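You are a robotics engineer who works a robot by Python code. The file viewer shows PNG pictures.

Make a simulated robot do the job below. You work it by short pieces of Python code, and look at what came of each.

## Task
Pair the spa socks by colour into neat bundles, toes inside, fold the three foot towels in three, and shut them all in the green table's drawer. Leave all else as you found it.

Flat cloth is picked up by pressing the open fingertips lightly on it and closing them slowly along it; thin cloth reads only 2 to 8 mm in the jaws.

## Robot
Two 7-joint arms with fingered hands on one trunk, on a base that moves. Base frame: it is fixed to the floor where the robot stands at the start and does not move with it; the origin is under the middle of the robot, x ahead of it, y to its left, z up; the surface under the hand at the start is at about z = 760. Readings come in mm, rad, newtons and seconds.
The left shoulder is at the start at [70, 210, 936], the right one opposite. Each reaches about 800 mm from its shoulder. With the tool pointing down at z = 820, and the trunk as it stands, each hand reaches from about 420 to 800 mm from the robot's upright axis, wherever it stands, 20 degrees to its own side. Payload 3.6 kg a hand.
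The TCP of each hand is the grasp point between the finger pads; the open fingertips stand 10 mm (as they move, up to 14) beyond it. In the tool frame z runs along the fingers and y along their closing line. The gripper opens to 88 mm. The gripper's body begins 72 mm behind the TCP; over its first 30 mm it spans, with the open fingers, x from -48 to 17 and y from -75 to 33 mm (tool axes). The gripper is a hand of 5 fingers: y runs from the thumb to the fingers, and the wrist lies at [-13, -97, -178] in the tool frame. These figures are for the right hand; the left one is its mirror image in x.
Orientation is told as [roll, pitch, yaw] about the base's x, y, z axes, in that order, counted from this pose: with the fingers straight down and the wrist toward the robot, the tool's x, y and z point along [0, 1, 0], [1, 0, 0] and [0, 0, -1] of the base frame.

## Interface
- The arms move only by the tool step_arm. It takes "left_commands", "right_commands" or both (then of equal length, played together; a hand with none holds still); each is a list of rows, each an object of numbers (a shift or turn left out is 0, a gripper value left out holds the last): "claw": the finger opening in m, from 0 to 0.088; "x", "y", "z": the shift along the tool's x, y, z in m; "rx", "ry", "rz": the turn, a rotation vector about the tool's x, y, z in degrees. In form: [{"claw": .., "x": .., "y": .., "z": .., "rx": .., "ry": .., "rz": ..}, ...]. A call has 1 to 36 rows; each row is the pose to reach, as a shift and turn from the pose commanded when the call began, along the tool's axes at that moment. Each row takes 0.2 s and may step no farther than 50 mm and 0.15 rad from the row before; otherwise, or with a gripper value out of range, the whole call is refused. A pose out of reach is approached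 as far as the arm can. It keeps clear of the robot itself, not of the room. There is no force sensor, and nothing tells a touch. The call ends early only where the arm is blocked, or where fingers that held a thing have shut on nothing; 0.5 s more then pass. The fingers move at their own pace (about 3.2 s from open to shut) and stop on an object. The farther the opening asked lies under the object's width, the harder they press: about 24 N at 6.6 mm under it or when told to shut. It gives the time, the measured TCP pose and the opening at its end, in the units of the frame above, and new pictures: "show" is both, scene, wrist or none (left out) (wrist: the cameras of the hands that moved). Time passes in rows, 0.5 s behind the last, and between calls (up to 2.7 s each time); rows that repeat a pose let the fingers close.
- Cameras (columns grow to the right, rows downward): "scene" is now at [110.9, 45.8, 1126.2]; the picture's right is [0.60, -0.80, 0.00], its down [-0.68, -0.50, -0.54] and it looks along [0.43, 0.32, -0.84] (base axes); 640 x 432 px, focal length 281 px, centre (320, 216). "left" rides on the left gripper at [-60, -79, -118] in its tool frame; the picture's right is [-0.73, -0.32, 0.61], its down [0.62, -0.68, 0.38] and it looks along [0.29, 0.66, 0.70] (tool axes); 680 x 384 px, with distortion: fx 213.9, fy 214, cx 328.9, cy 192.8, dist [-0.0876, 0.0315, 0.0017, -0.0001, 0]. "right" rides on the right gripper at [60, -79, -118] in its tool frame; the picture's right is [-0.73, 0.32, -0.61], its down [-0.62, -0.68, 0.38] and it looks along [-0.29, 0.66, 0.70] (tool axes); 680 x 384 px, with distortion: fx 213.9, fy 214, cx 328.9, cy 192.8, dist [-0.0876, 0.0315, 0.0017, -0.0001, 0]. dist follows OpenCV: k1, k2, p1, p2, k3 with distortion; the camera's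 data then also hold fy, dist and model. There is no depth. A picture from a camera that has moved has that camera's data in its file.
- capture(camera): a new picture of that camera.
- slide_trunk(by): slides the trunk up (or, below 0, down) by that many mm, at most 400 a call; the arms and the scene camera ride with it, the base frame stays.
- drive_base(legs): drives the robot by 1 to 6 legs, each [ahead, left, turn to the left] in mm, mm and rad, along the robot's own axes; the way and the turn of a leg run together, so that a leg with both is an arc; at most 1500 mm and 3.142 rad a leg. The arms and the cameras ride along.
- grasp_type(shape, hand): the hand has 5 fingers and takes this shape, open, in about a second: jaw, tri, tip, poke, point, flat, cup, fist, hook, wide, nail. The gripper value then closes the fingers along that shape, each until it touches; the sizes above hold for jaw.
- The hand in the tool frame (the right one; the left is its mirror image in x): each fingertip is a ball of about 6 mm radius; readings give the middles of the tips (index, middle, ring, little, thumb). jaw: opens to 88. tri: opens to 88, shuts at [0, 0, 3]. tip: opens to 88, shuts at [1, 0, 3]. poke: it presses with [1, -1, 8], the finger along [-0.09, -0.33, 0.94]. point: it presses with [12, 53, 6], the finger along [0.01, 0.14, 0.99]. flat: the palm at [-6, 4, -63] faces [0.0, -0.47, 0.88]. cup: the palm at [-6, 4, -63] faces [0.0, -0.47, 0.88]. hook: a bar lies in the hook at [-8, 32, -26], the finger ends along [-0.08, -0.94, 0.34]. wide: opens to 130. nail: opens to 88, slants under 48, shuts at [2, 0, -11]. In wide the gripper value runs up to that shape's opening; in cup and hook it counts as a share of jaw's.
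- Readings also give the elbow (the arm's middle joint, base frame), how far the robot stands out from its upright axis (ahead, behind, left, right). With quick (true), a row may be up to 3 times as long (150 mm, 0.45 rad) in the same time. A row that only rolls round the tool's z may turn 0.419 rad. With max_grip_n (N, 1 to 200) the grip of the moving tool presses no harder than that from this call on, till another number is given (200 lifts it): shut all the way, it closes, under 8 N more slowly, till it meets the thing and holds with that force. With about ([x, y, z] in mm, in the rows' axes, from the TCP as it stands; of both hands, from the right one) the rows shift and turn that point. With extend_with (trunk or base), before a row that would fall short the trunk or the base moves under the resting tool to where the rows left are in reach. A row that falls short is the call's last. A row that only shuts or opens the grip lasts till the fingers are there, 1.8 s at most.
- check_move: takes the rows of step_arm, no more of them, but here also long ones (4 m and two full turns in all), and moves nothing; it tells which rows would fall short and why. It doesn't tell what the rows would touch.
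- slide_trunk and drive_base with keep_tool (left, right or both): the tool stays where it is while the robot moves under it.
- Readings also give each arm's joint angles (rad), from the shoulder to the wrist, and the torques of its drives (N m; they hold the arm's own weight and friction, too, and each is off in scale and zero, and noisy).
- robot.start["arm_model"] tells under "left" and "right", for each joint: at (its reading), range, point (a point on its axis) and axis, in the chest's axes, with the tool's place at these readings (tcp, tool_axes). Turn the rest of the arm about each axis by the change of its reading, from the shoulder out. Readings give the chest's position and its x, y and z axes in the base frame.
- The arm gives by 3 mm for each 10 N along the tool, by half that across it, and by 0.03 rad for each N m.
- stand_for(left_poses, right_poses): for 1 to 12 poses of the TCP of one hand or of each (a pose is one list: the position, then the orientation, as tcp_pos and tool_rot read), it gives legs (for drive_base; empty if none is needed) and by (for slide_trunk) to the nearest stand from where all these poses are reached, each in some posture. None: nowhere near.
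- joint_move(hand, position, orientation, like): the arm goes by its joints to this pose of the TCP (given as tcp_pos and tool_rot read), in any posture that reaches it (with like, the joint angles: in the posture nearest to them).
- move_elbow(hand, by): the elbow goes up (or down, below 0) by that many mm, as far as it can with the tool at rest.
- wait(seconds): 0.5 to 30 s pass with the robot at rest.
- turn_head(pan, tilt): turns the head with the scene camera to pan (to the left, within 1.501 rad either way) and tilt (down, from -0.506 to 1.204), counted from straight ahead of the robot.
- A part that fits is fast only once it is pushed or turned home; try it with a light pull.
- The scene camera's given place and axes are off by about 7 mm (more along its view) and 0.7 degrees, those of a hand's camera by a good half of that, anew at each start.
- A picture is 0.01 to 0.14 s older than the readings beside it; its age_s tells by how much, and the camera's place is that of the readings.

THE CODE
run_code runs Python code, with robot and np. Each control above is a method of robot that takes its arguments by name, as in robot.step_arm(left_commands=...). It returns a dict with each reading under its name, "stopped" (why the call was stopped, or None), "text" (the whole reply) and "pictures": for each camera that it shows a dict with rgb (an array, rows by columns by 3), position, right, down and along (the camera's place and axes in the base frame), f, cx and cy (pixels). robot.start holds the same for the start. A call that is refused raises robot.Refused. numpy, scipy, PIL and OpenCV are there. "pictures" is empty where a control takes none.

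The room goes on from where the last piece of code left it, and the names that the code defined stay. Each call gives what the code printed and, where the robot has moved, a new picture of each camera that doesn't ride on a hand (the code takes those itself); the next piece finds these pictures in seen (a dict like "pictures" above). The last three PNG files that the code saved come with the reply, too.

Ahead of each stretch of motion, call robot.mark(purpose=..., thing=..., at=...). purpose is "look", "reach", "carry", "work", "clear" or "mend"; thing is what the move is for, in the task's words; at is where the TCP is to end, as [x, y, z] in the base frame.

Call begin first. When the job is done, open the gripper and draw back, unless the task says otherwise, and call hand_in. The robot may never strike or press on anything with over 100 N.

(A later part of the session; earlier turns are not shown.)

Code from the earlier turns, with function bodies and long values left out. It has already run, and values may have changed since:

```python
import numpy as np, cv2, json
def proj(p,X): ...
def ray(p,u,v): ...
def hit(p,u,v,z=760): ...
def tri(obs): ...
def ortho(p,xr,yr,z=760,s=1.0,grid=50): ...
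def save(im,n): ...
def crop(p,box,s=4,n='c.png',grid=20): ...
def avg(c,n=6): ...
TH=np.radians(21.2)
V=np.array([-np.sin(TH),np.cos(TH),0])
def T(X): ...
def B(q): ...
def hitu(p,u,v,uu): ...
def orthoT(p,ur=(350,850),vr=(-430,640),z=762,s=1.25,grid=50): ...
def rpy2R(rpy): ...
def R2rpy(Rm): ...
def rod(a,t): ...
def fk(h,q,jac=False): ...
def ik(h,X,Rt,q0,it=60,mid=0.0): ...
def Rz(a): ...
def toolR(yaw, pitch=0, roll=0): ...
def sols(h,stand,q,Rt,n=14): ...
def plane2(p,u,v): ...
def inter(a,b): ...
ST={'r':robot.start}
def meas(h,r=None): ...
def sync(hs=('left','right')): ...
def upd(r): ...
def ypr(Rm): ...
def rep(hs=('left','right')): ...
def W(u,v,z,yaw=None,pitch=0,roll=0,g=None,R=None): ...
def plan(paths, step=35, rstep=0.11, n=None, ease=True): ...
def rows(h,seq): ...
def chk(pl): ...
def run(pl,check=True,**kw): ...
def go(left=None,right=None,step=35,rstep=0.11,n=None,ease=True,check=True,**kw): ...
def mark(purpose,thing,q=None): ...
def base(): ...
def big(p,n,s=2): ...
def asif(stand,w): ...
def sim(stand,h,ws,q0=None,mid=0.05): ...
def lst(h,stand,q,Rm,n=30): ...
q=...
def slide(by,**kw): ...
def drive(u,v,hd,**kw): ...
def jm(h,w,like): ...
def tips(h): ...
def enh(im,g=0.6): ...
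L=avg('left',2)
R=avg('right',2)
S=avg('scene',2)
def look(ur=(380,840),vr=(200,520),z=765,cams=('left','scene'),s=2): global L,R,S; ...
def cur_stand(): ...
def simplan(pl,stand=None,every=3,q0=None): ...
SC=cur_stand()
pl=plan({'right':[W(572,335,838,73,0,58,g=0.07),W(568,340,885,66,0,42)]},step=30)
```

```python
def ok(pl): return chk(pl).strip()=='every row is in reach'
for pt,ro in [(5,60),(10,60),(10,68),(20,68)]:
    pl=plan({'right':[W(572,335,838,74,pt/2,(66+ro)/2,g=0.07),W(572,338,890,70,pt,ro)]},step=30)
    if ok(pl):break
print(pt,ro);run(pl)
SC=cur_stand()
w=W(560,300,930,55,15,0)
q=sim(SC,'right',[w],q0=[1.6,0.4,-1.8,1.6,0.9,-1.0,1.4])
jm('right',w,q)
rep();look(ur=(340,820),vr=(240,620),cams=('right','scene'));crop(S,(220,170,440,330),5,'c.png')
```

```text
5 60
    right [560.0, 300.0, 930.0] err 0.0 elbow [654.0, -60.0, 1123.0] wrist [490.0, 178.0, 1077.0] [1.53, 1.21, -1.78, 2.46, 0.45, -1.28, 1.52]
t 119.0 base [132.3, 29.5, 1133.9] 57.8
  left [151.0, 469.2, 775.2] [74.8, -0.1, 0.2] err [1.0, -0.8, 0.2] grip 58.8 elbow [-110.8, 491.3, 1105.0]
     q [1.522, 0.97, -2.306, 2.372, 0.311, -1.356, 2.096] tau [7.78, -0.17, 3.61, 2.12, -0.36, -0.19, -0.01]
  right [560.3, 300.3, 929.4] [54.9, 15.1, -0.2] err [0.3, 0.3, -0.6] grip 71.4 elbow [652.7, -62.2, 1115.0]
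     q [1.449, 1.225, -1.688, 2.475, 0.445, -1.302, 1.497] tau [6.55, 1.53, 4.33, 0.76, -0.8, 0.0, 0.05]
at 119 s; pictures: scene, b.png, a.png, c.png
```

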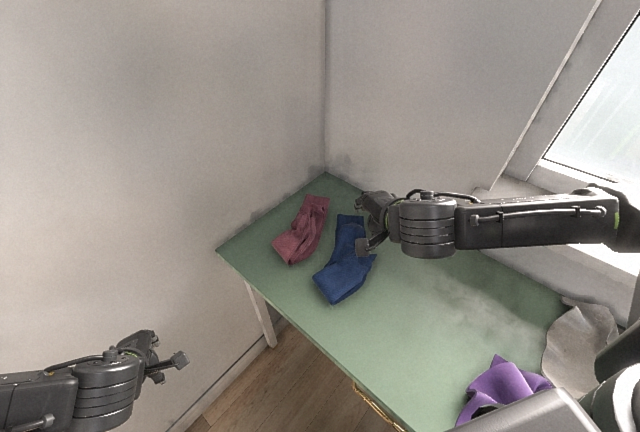

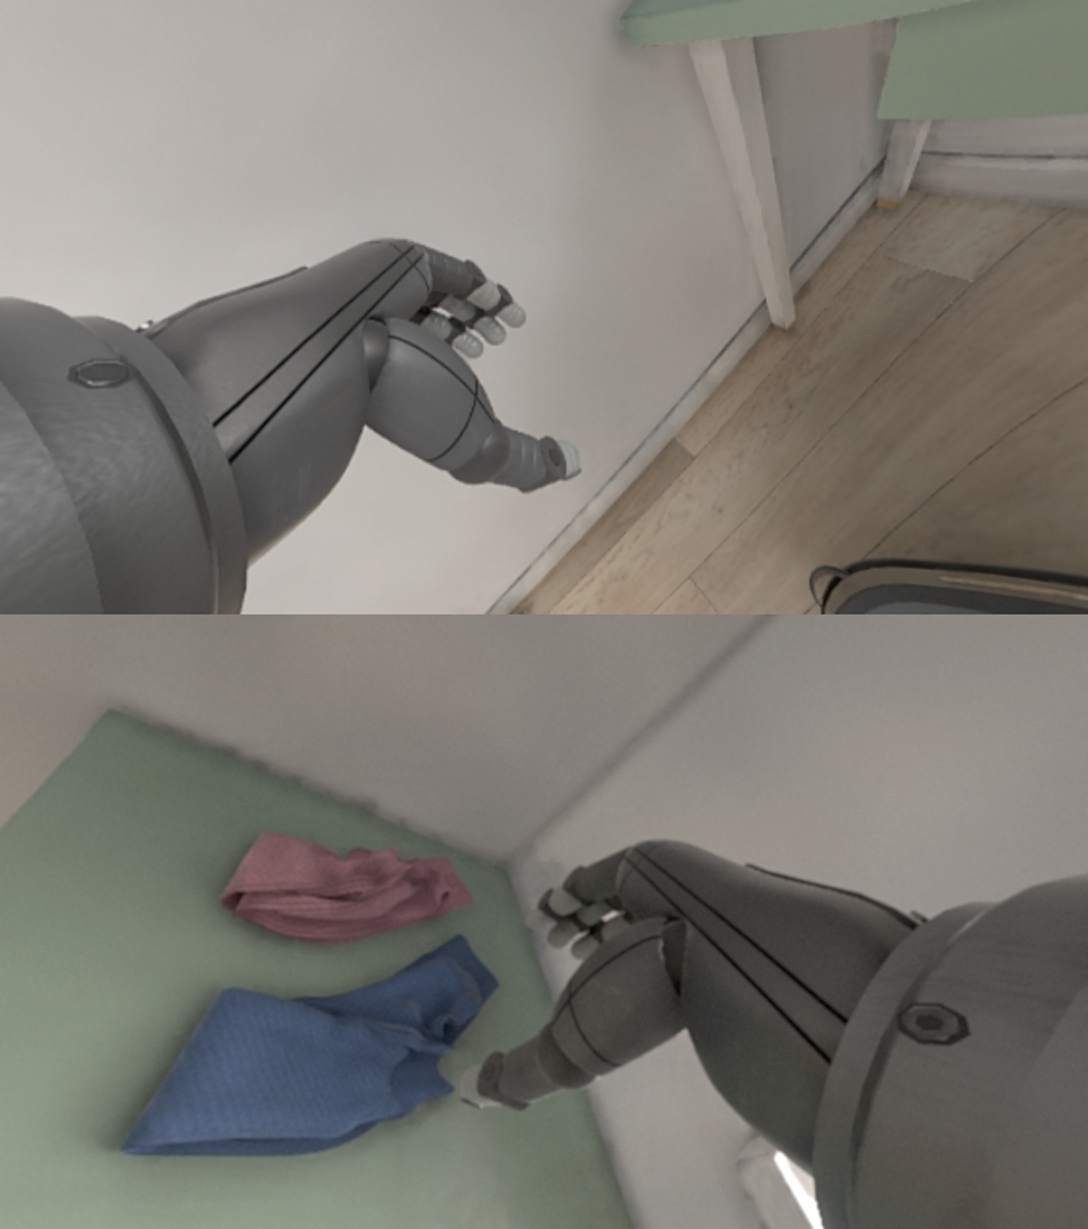

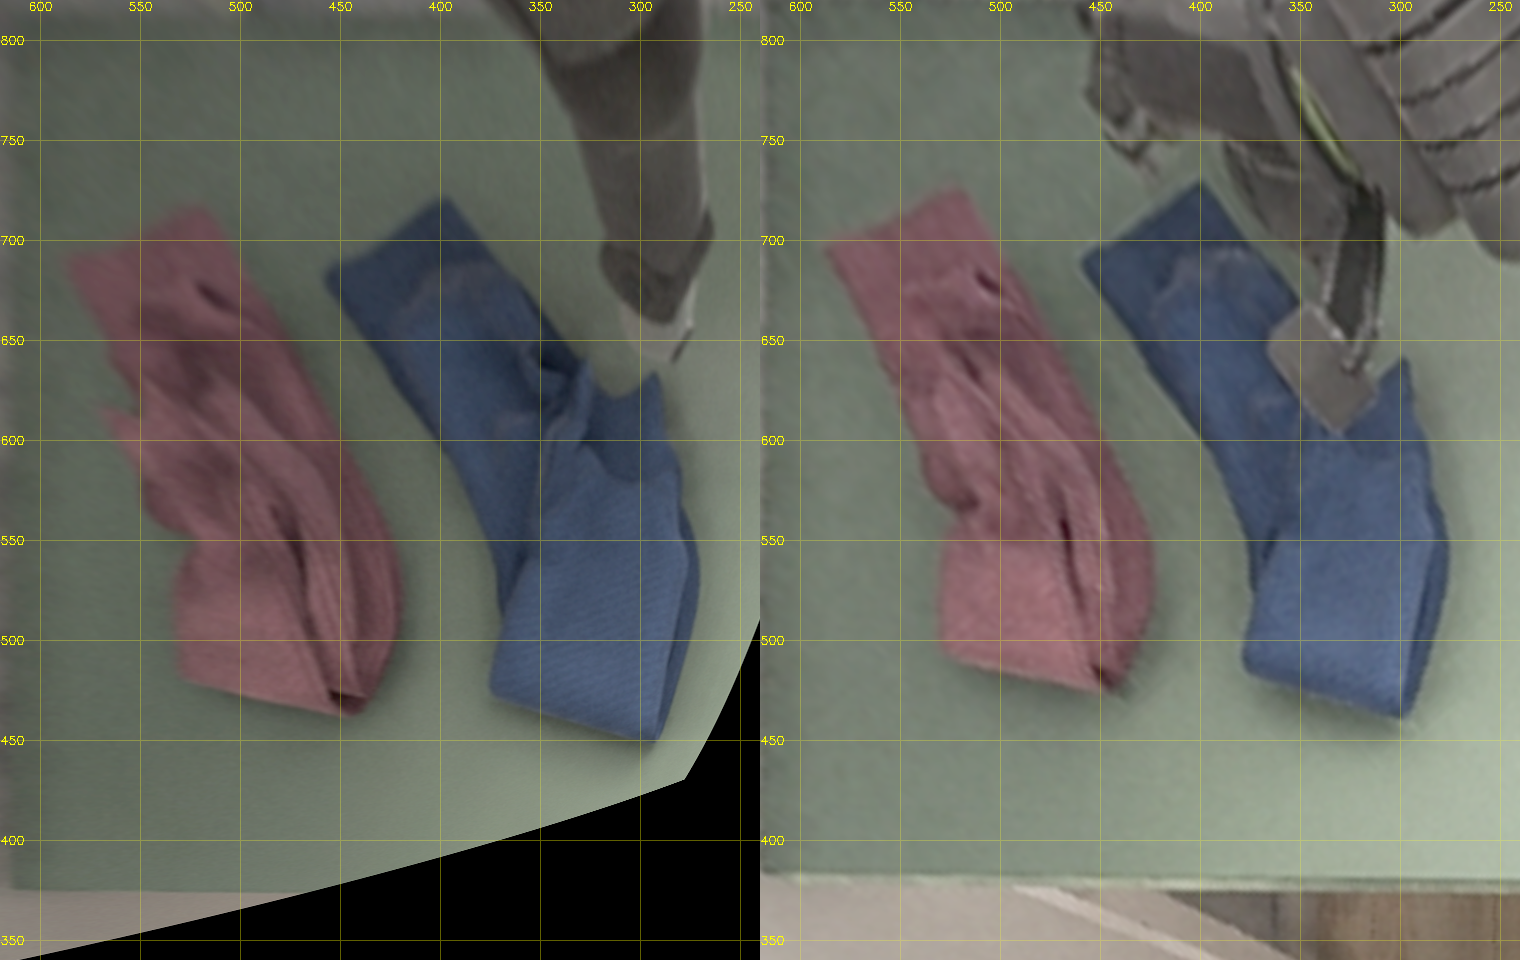

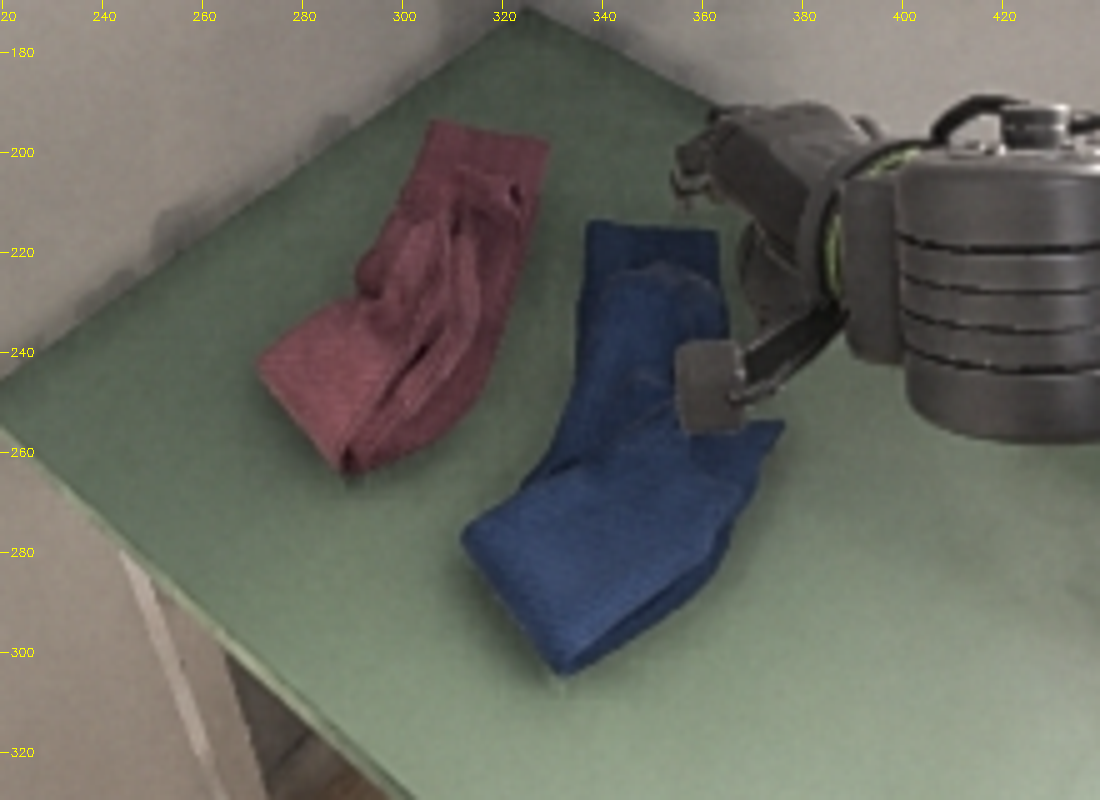

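```python
mark('reach','blue socks',(687,417,800))
pl=plan({'left':[W(230,455,850,72,15),W(335,420,915,68,20,g=0.05)]},step=35);print(chk(pl));simplan(pl,every=3)
run(pl);rep()
print(ST['r']['stands out'])
```

```text
left hand would fall short: row 3, 4, 5 (row 3: joint 3, 6 at its end (1 is at the shoulder); short by 11.0 mm and 0.035 rad; another posture of the arm reaches the last pose; with extend_with the robot looks for a place from which the rows are in reach)
    left [158.0, 469.0, 784.0] [75.0, 2.0, -0.0] e0 elb [-105.0, 490.0, 1108.0] wr [119.0, 374.0, 959.0] [1.53, 0.95, -2.29, 2.37, 0.31, -1.38, 2.1]
    left [224.0, 457.0, 845.0] [72.0, 14.0, -0.0] e23 elb [31.0, 494.0, 1216.0] wr [174.0, 348.0, 1007.0] [1.95, 0.47, -2.54, 2.41, 0.51, -1.38, 2.5]
    left [304.0, 432.0, 899.0] [69.0, 19.0, -0.0] e0 elb [147.0, 418.0, 1287.0] wr [239.0, 297.0, 1036.0] [2.16, 0.01, -2.48, 2.36, 0.78, -1.38, 2.74]
    left [335.0, 420.0, 915.0] [68.0, 20.0, 0.0] e0 elb [160.0, 403.0, 1294.0] wr [266.0, 284.0, 1049.0] [2.19, -0.04, -2.39, 2.29, 0.86, -1.38, 2.69]
CHECK: left hand would fall short: row 3, 4, 5 (row 3: joint 3, 6 at its end (1 is at the shoulder); short by 11.0 mm and 0.035 rad; another posture of the arm reaches the last pose; with extend_with the robot looks for a place from which the rows are in reach)
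Traceback (most recent call last):
  File "code45", line 4, in <module>
    run(pl);rep()
    ~~~^^^^
  File "code8", line 63, in run
    if t.strip()!='every row is in reach': print('CHECK:',t); raise RuntimeError('not in reach')
                                                              ^^^^^^^^^^^^^^^^^^^^^^^^^^^^^^^^^^
RuntimeError: not in reach
at 119 s; pictures: scene
```

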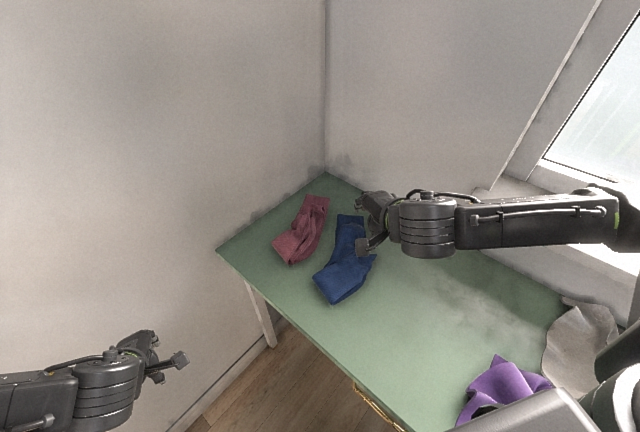

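```python
pl=plan({'left':[W(260,468,825,64,0),W(390,462,885,56,0,g=0.05)]},step=35);print(chk(pl))
run(pl);rep(['left'])
e=T(ST['r']['left_elbow']);u0,v0,_=base();print('elbow radius',np.hypot(e[0]-u0,e[1]-v0))
assert np.hypot(e[0]-u0,e[1]-v0)+v0+66<600
drive(150,15,8)
upd(robot.turn_head(pan=0.35,tilt=0.85));rep();look(ur=(340,820),vr=(240,620),cams=('left','scene'))
```

```text
every row is in reach
t 122.2 base [132.3, 29.5, 1132.8] 57.8
  left [390.1, 461.6, 885.2] [55.8, -0.0, 0.0] err [0.1, -0.4, 0.2] grip 49.6 elbow [74.7, 496.6, 1175.0]
     q [1.752, 0.374, -1.995, 1.946, 0.908, -1.216, 1.761] tau [11.56, 0.61, 5.2, -0.62, -0.46, -0.03, 0.05]
elbow radius 470.6380456359218
t 126.4 base [150.5, 13.4, 1132.8] 6.5
  left [646.8, 84.2, 885.2] [4.5, -0.0, 0.0] err [-0.2, -0.3, 0.2] grip 49.6 elbow [476.4, 351.5, 1175.0]
     q [1.752, 0.374, -1.995, 1.946, 0.908, -1.216, 1.759] tau [12.07, 0.14, 5.19, -0.65, -0.41, -0.05, 0.02]
  right [627.5, -150.4, 929.5] [3.6, 15.0, 0.0] err [-0.1, -0.4, 0.0] grip 71.4 elbow [401.0, -448.4, 1114.0]
     q [1.452, 1.23, -1.684, 2.478, 0.454, -1.3, 1.494] tau [6.94, 1.95, 4.32, 1.05, -0.88, 0.06, 0.02]
at 126 s; pictures: scene, b.png, a.png
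```

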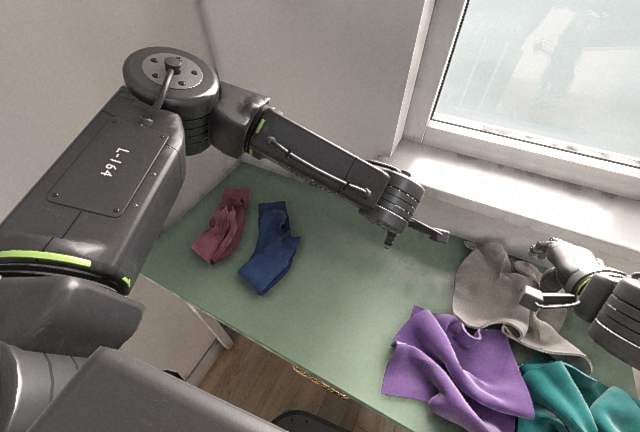

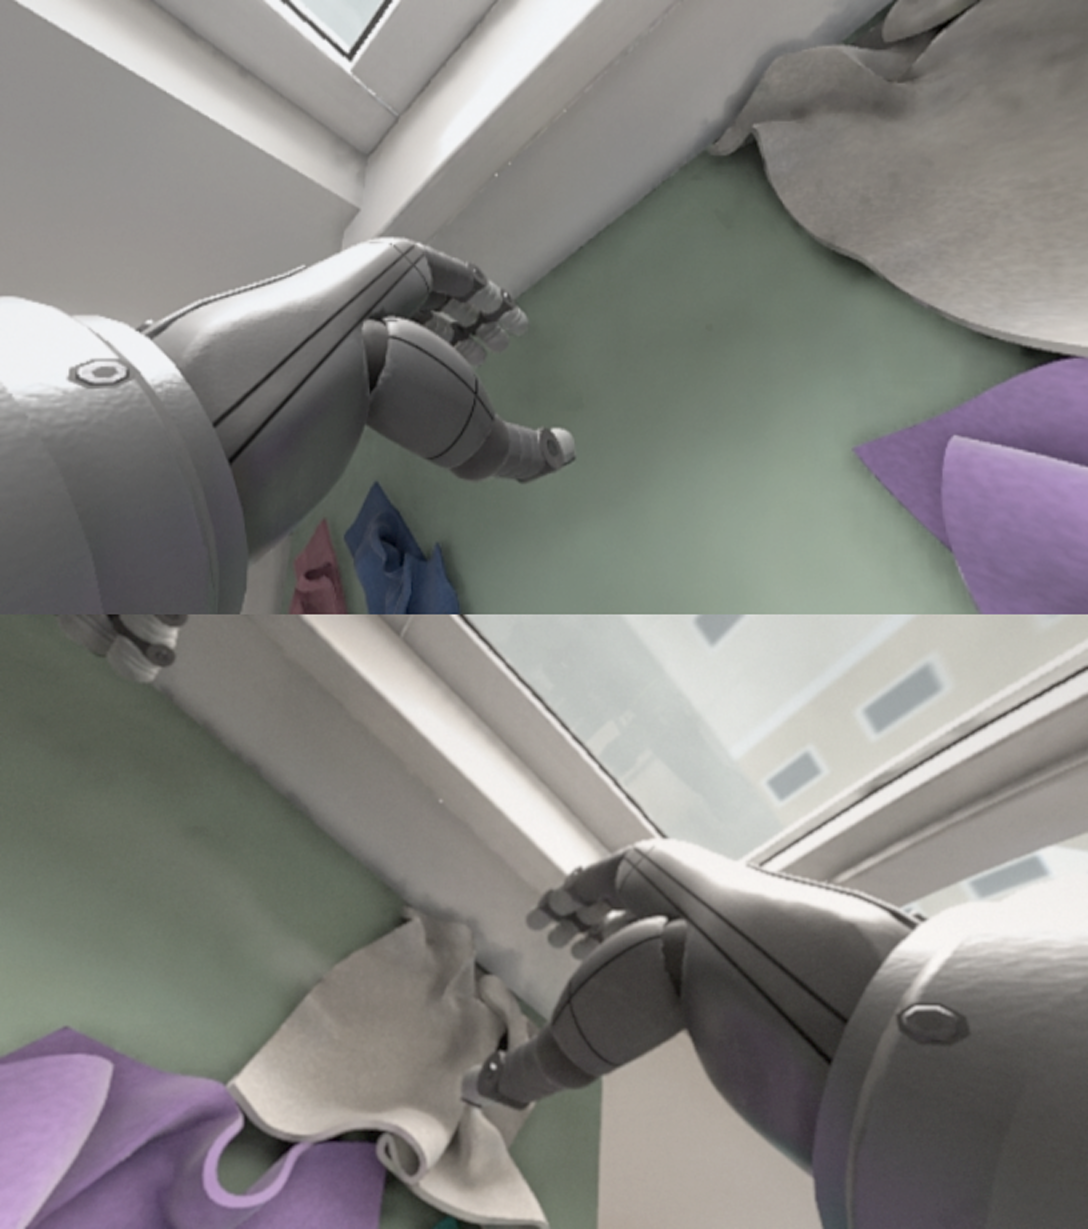

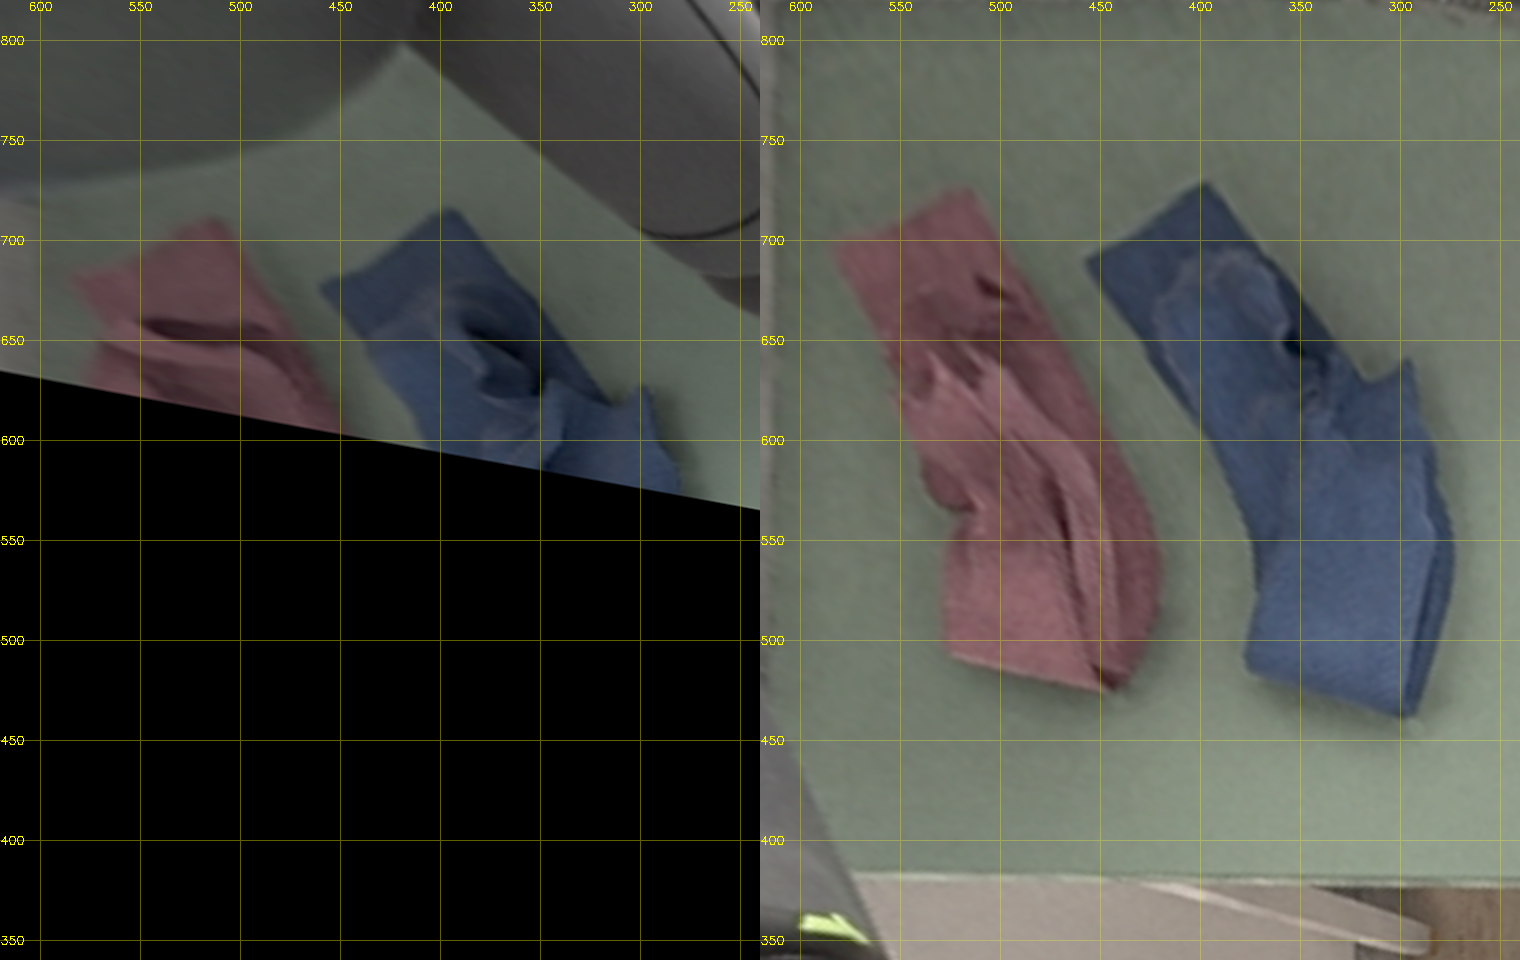

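```python
mark('reach','blue socks',(560,400,880))
go(left=[W(590,250,890,12,0),W(545,420,885,15,0)],step=40)
rep(['left']);look(ur=(400,780),vr=(240,620),cams=('left','scene'),z=768);big(L,'b.png')
```

```text
t 129.8 base [150.5, 13.4, 1132.6] 6.5
  left [545.0, 419.0, 885.1] [14.9, -0.2, -0.3] err [-0.0, -1.0, 0.1] grip 50.0 elbow [194.5, 540.2, 1127.0]
     q [1.841, 1.553, -2.094, 2.241, 0.846, -0.988, 1.077] tau [4.75, -3.43, 5.14, 0.68, -0.33, 0.21, 0.08]
at 130 s; pictures: scene, a.png, b.png
```

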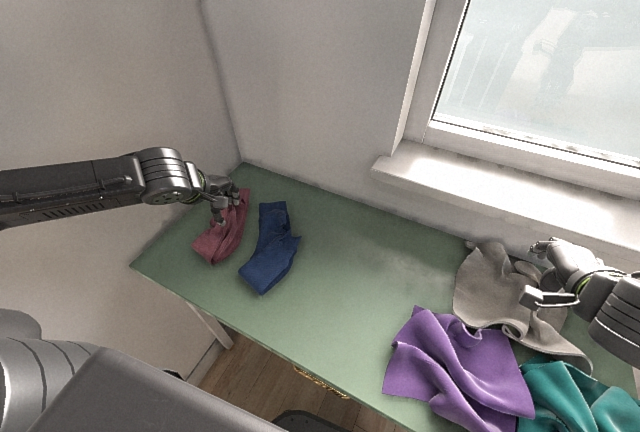

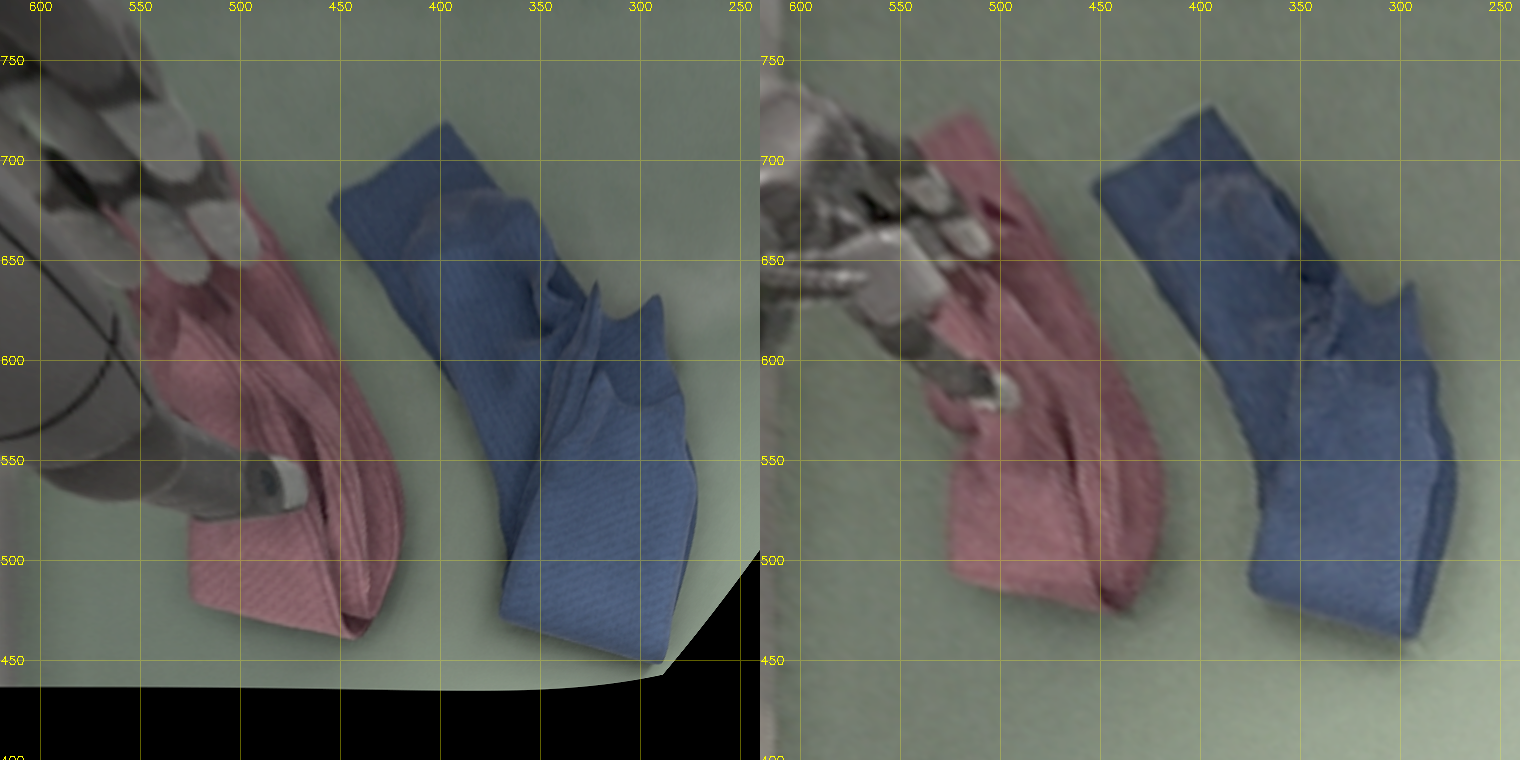

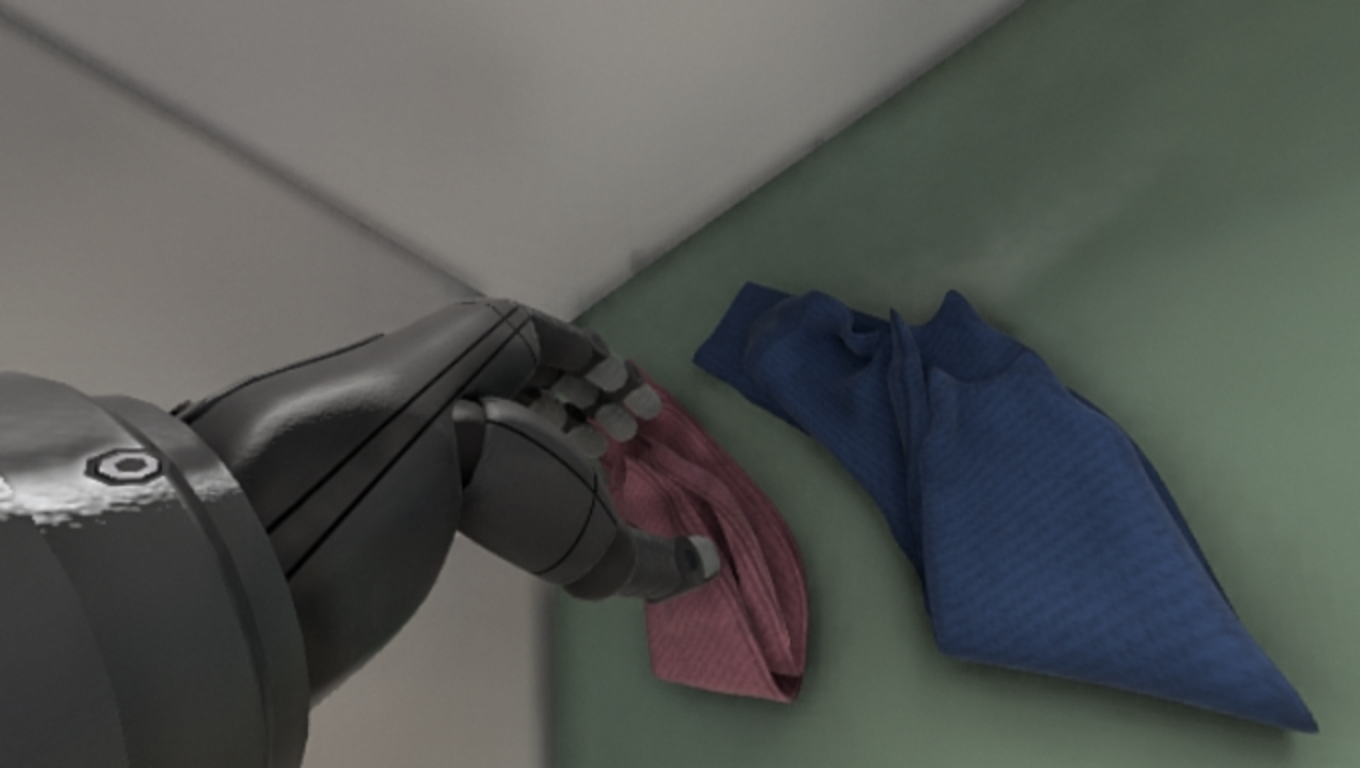

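```python
def worst_elbow(pl,h='left'):
    st=cur_stand();c=B([st[0],st[1],936+st[3]]);Rc=Rz(TH+np.radians(st[2]));sg=1 if h=='left' else -1
    sh=c+Rc@np.array([68.8,sg*209,0]);o=[]
    for X,Rm,g in pl[h]:
        w=X+Rm@np.array([13*sg,-97,-178]);d=np.linalg.norm(w-sh);n=(w-sh)/d
        a=(308**2-292**2+d*d)/(2*d);r=np.sqrt(max(0,308**2-a*a));ce=sh+a*n
        o.append(ce@V+r*np.sqrt(1-(n@V)**2))
    return round(max(o))
mark('mend','blue socks',(598,308,773))
pl=plan({'left':[W(600,360,860,-40,-3,g=0.064),W(598,308,805,-100,-6,g=0.068)]},step=30,rstep=0.13);print(chk(pl),worst_elbow(pl));simplan(pl,every=4)
```

```text
every row is in reach 537
    left [549.0, 417.0, 884.0] [12.0, -0.0, 0.0] e0 elb [197.0, 537.0, 1129.0] wr [452.0, 408.0, 1062.0] [1.84, 1.54, -2.1, 2.21, 0.87, -0.95, 1.02]
    left [583.0, 386.0, 874.0] [-14.0, -2.0, 0.0] e0 elb [241.0, 533.0, 1139.0] wr [497.0, 419.0, 1055.0] [1.83, 1.39, -2.12, 2.03, 1.23, -0.7, 0.42]
    left [600.0, 358.0, 858.0] [-42.0, -3.0, 0.0] e0 elb [288.0, 522.0, 1144.0] wr [545.0, 426.0, 1041.0] [1.77, 1.23, -2.11, 1.83, 1.8, -0.66, -0.43]
    left [603.0, 333.0, 836.0] [-71.0, -4.0, 0.0] e0 elb [331.0, 505.0, 1131.0] wr [586.0, 415.0, 1021.0] [1.63, 1.09, -2.01, 1.65, 2.1, -0.83, -1.09]
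    left [599.0, 310.0, 808.0] [-98.0, -6.0, 0.0] e0 elb [372.0, 481.0, 1115.0] wr [621.0, 386.0, 995.0] [1.53, 0.93, -1.96, 1.51, 2.17, -1.03, -1.52]
    left [598.0, 308.0, 805.0] [-100.0, -6.0, 0.0] e0 elb [375.0, 478.0, 1113.0] wr [624.0, 382.0, 992.0] [1.52, 0.92, -1.96, 1.5, 2.18, -1.05, -1.55]
at 130 s; pictures: scene
```

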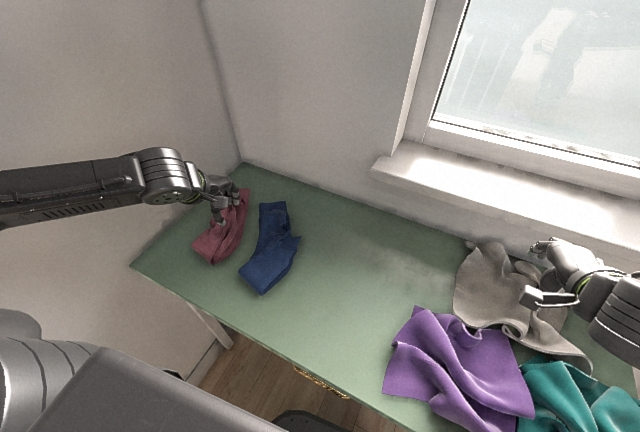

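```python
run(pl);rep(['left']);print(tips('left'));look(ur=(420,760),vr=(230,480),cams=('left','scene'),z=768,s=2.5);big(L,'b.png')
```

```text
t 133.8 base [150.5, 13.4, 1133.7] 6.5
  left [598.2, 306.2, 805.4] [-100.1, -5.9, 0.1] err [0.2, -1.8, 0.4] grip 67.7 elbow [373.8, 482.5, 1110.0]
     q [1.506, 0.927, -1.929, 1.527, 2.143, -1.054, -1.522] tau [11.31, 0.16, 4.96, 0.15, 0.34, 0.1, 0.05]
[[585.8 268.9 798.7]
 [600.3 265.9 798.9]
 [613.2 262.5 800.7]
 [625.9 261.3 812.7]
 [605.5 345.8 806.3]]
at 134 s; pictures: scene, a.png, b.png
```

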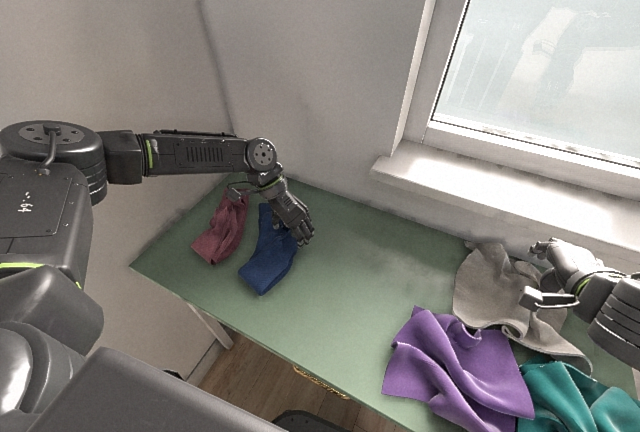

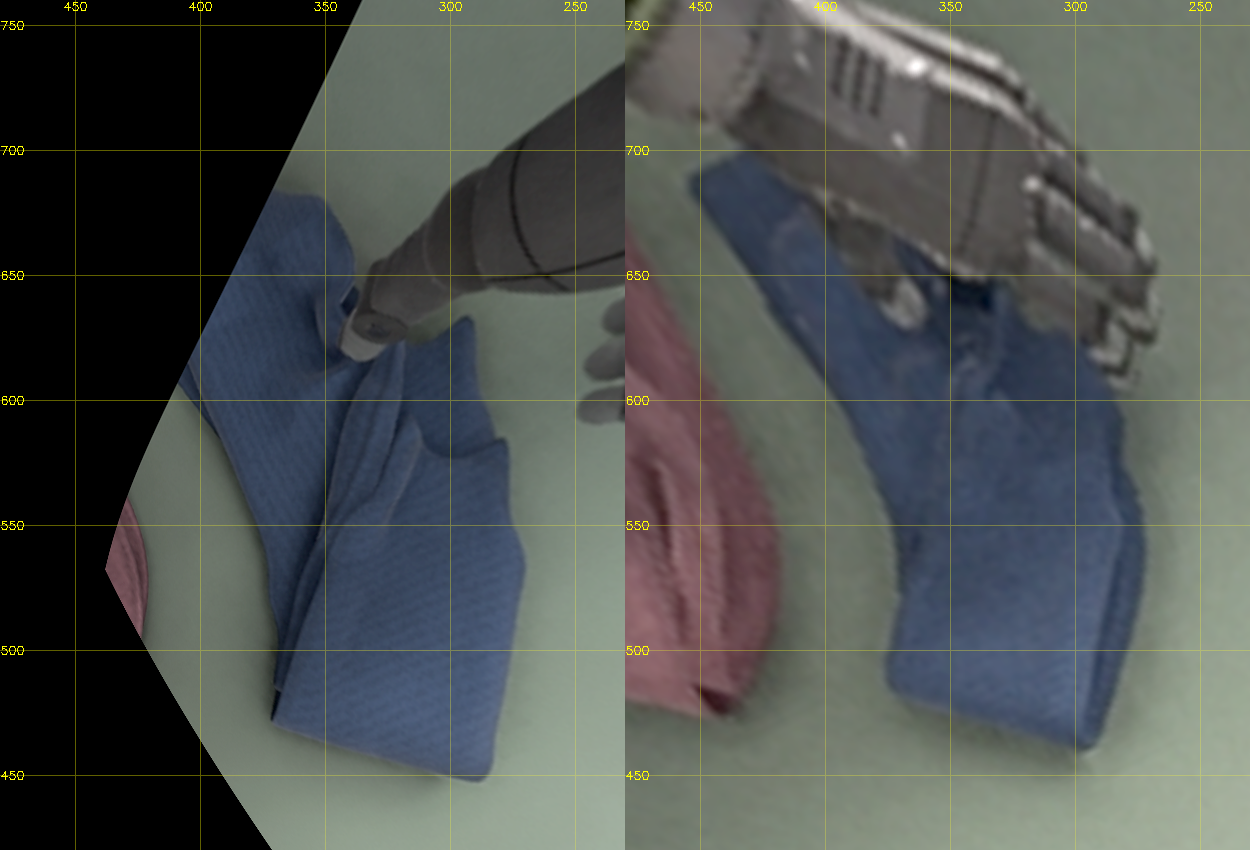

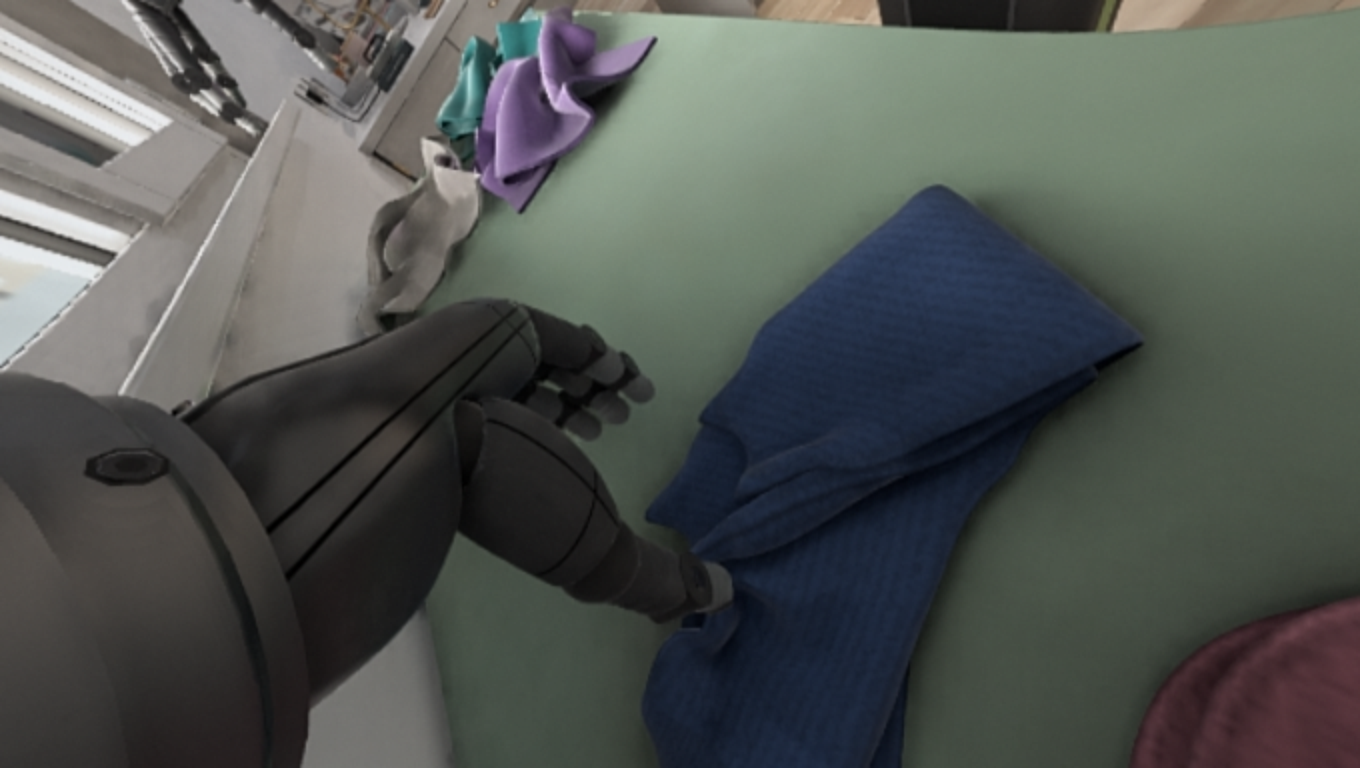

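```python
go(left=[W(606,309,785,-92,-6.5,g=0.058),W(606,309,772.5,-92,-6.5,g=0.056)],step=12)
print(tips('left'))
go(left=[W(606.5,322,774,-92,-6.5,g=0.03),W(607,337,777,-92,-4,g=0.0)],n=13,ease=False)
rep(['left']);print(tips('left'));look(ur=(420,760),vr=(230,480),cams=('left','scene'),z=768,s=2.5);big(L,'b.png')
```

```text
[[599.1 274.1 766.2]
 [614.  274.6 766.9]
 [627.3 271.8 769. ]
 [640.9 269.4 779.7]
 [606.8 340.5 775.5]]
t 138.3 base [150.5, 13.4, 1133.2] 6.5
  left [607.1, 335.9, 777.3] [-92.1, -4.0, -0.2] err [0.1, -1.1, 0.3] grip 7.4 elbow [368.2, 484.7, 1094.0]
     q [1.424, 0.941, -1.913, 1.4, 2.215, -1.007, -1.573] tau [10.64, 0.69, 4.94, -0.38, 0.3, 0.04, 0.03]
[[598.1 323.8 772. ]
 [615.  327.6 773.8]
 [630.2 328.7 776.7]
 [642.  326.  786. ]
 [603.3 333.  779. ]]
at 139 s; pictures: scene, a.png, b.png
```

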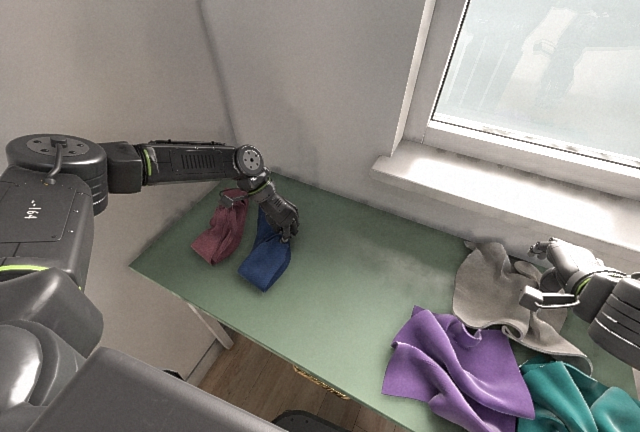

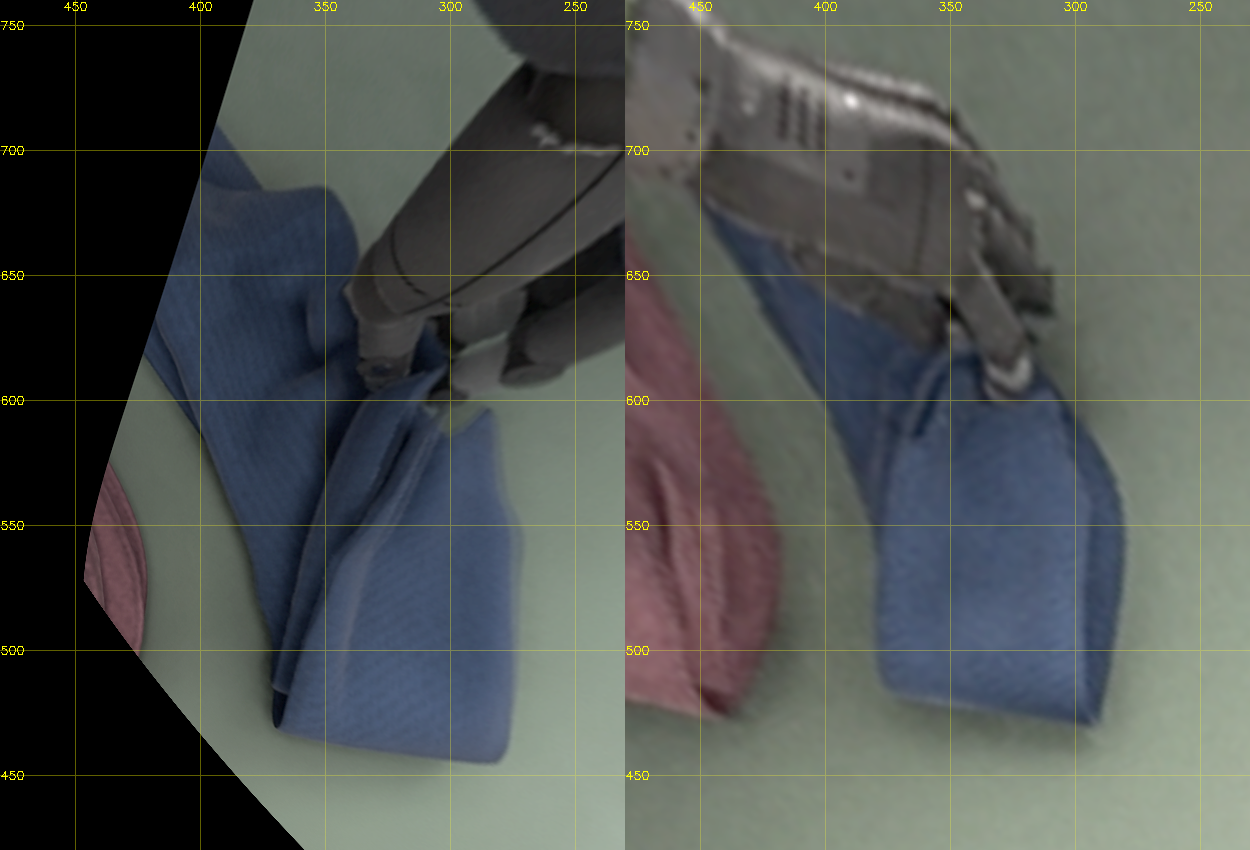

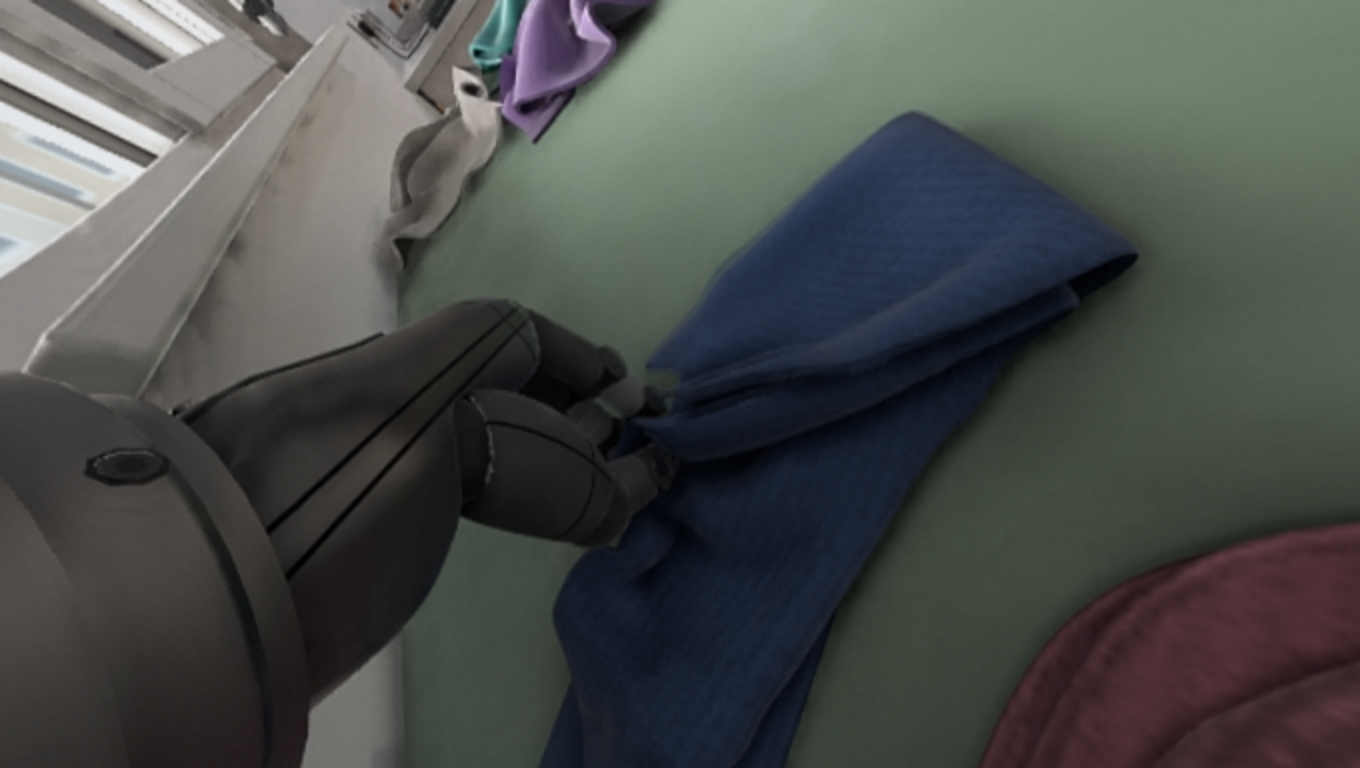

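```python
go(left=[W(603,348,803,-90,-2),W(585,358,808,-88,0),W(572,356,788,-88,0)],step=12)
rep(['left']);look(ur=(420,760),vr=(230,480),cams=('left','scene'),z=768,s=2.5);big(L,'b.png')
```

```text
t 141.2 base [150.5, 13.4, 1133.6] 6.5
  left [571.7, 355.3, 788.4] [-88.2, -0.0, 0.1] err [-0.3, -0.7, 0.4] grip 2.2 elbow [324.5, 510.2, 1101.0]
     q [1.428, 1.103, -1.913, 1.529, 2.26, -0.979, -1.592] tau [9.39, 1.72, 5.01, 0.43, 0.36, 0.03, -0.01]
at 141 s; pictures: scene, a.png, b.png
```

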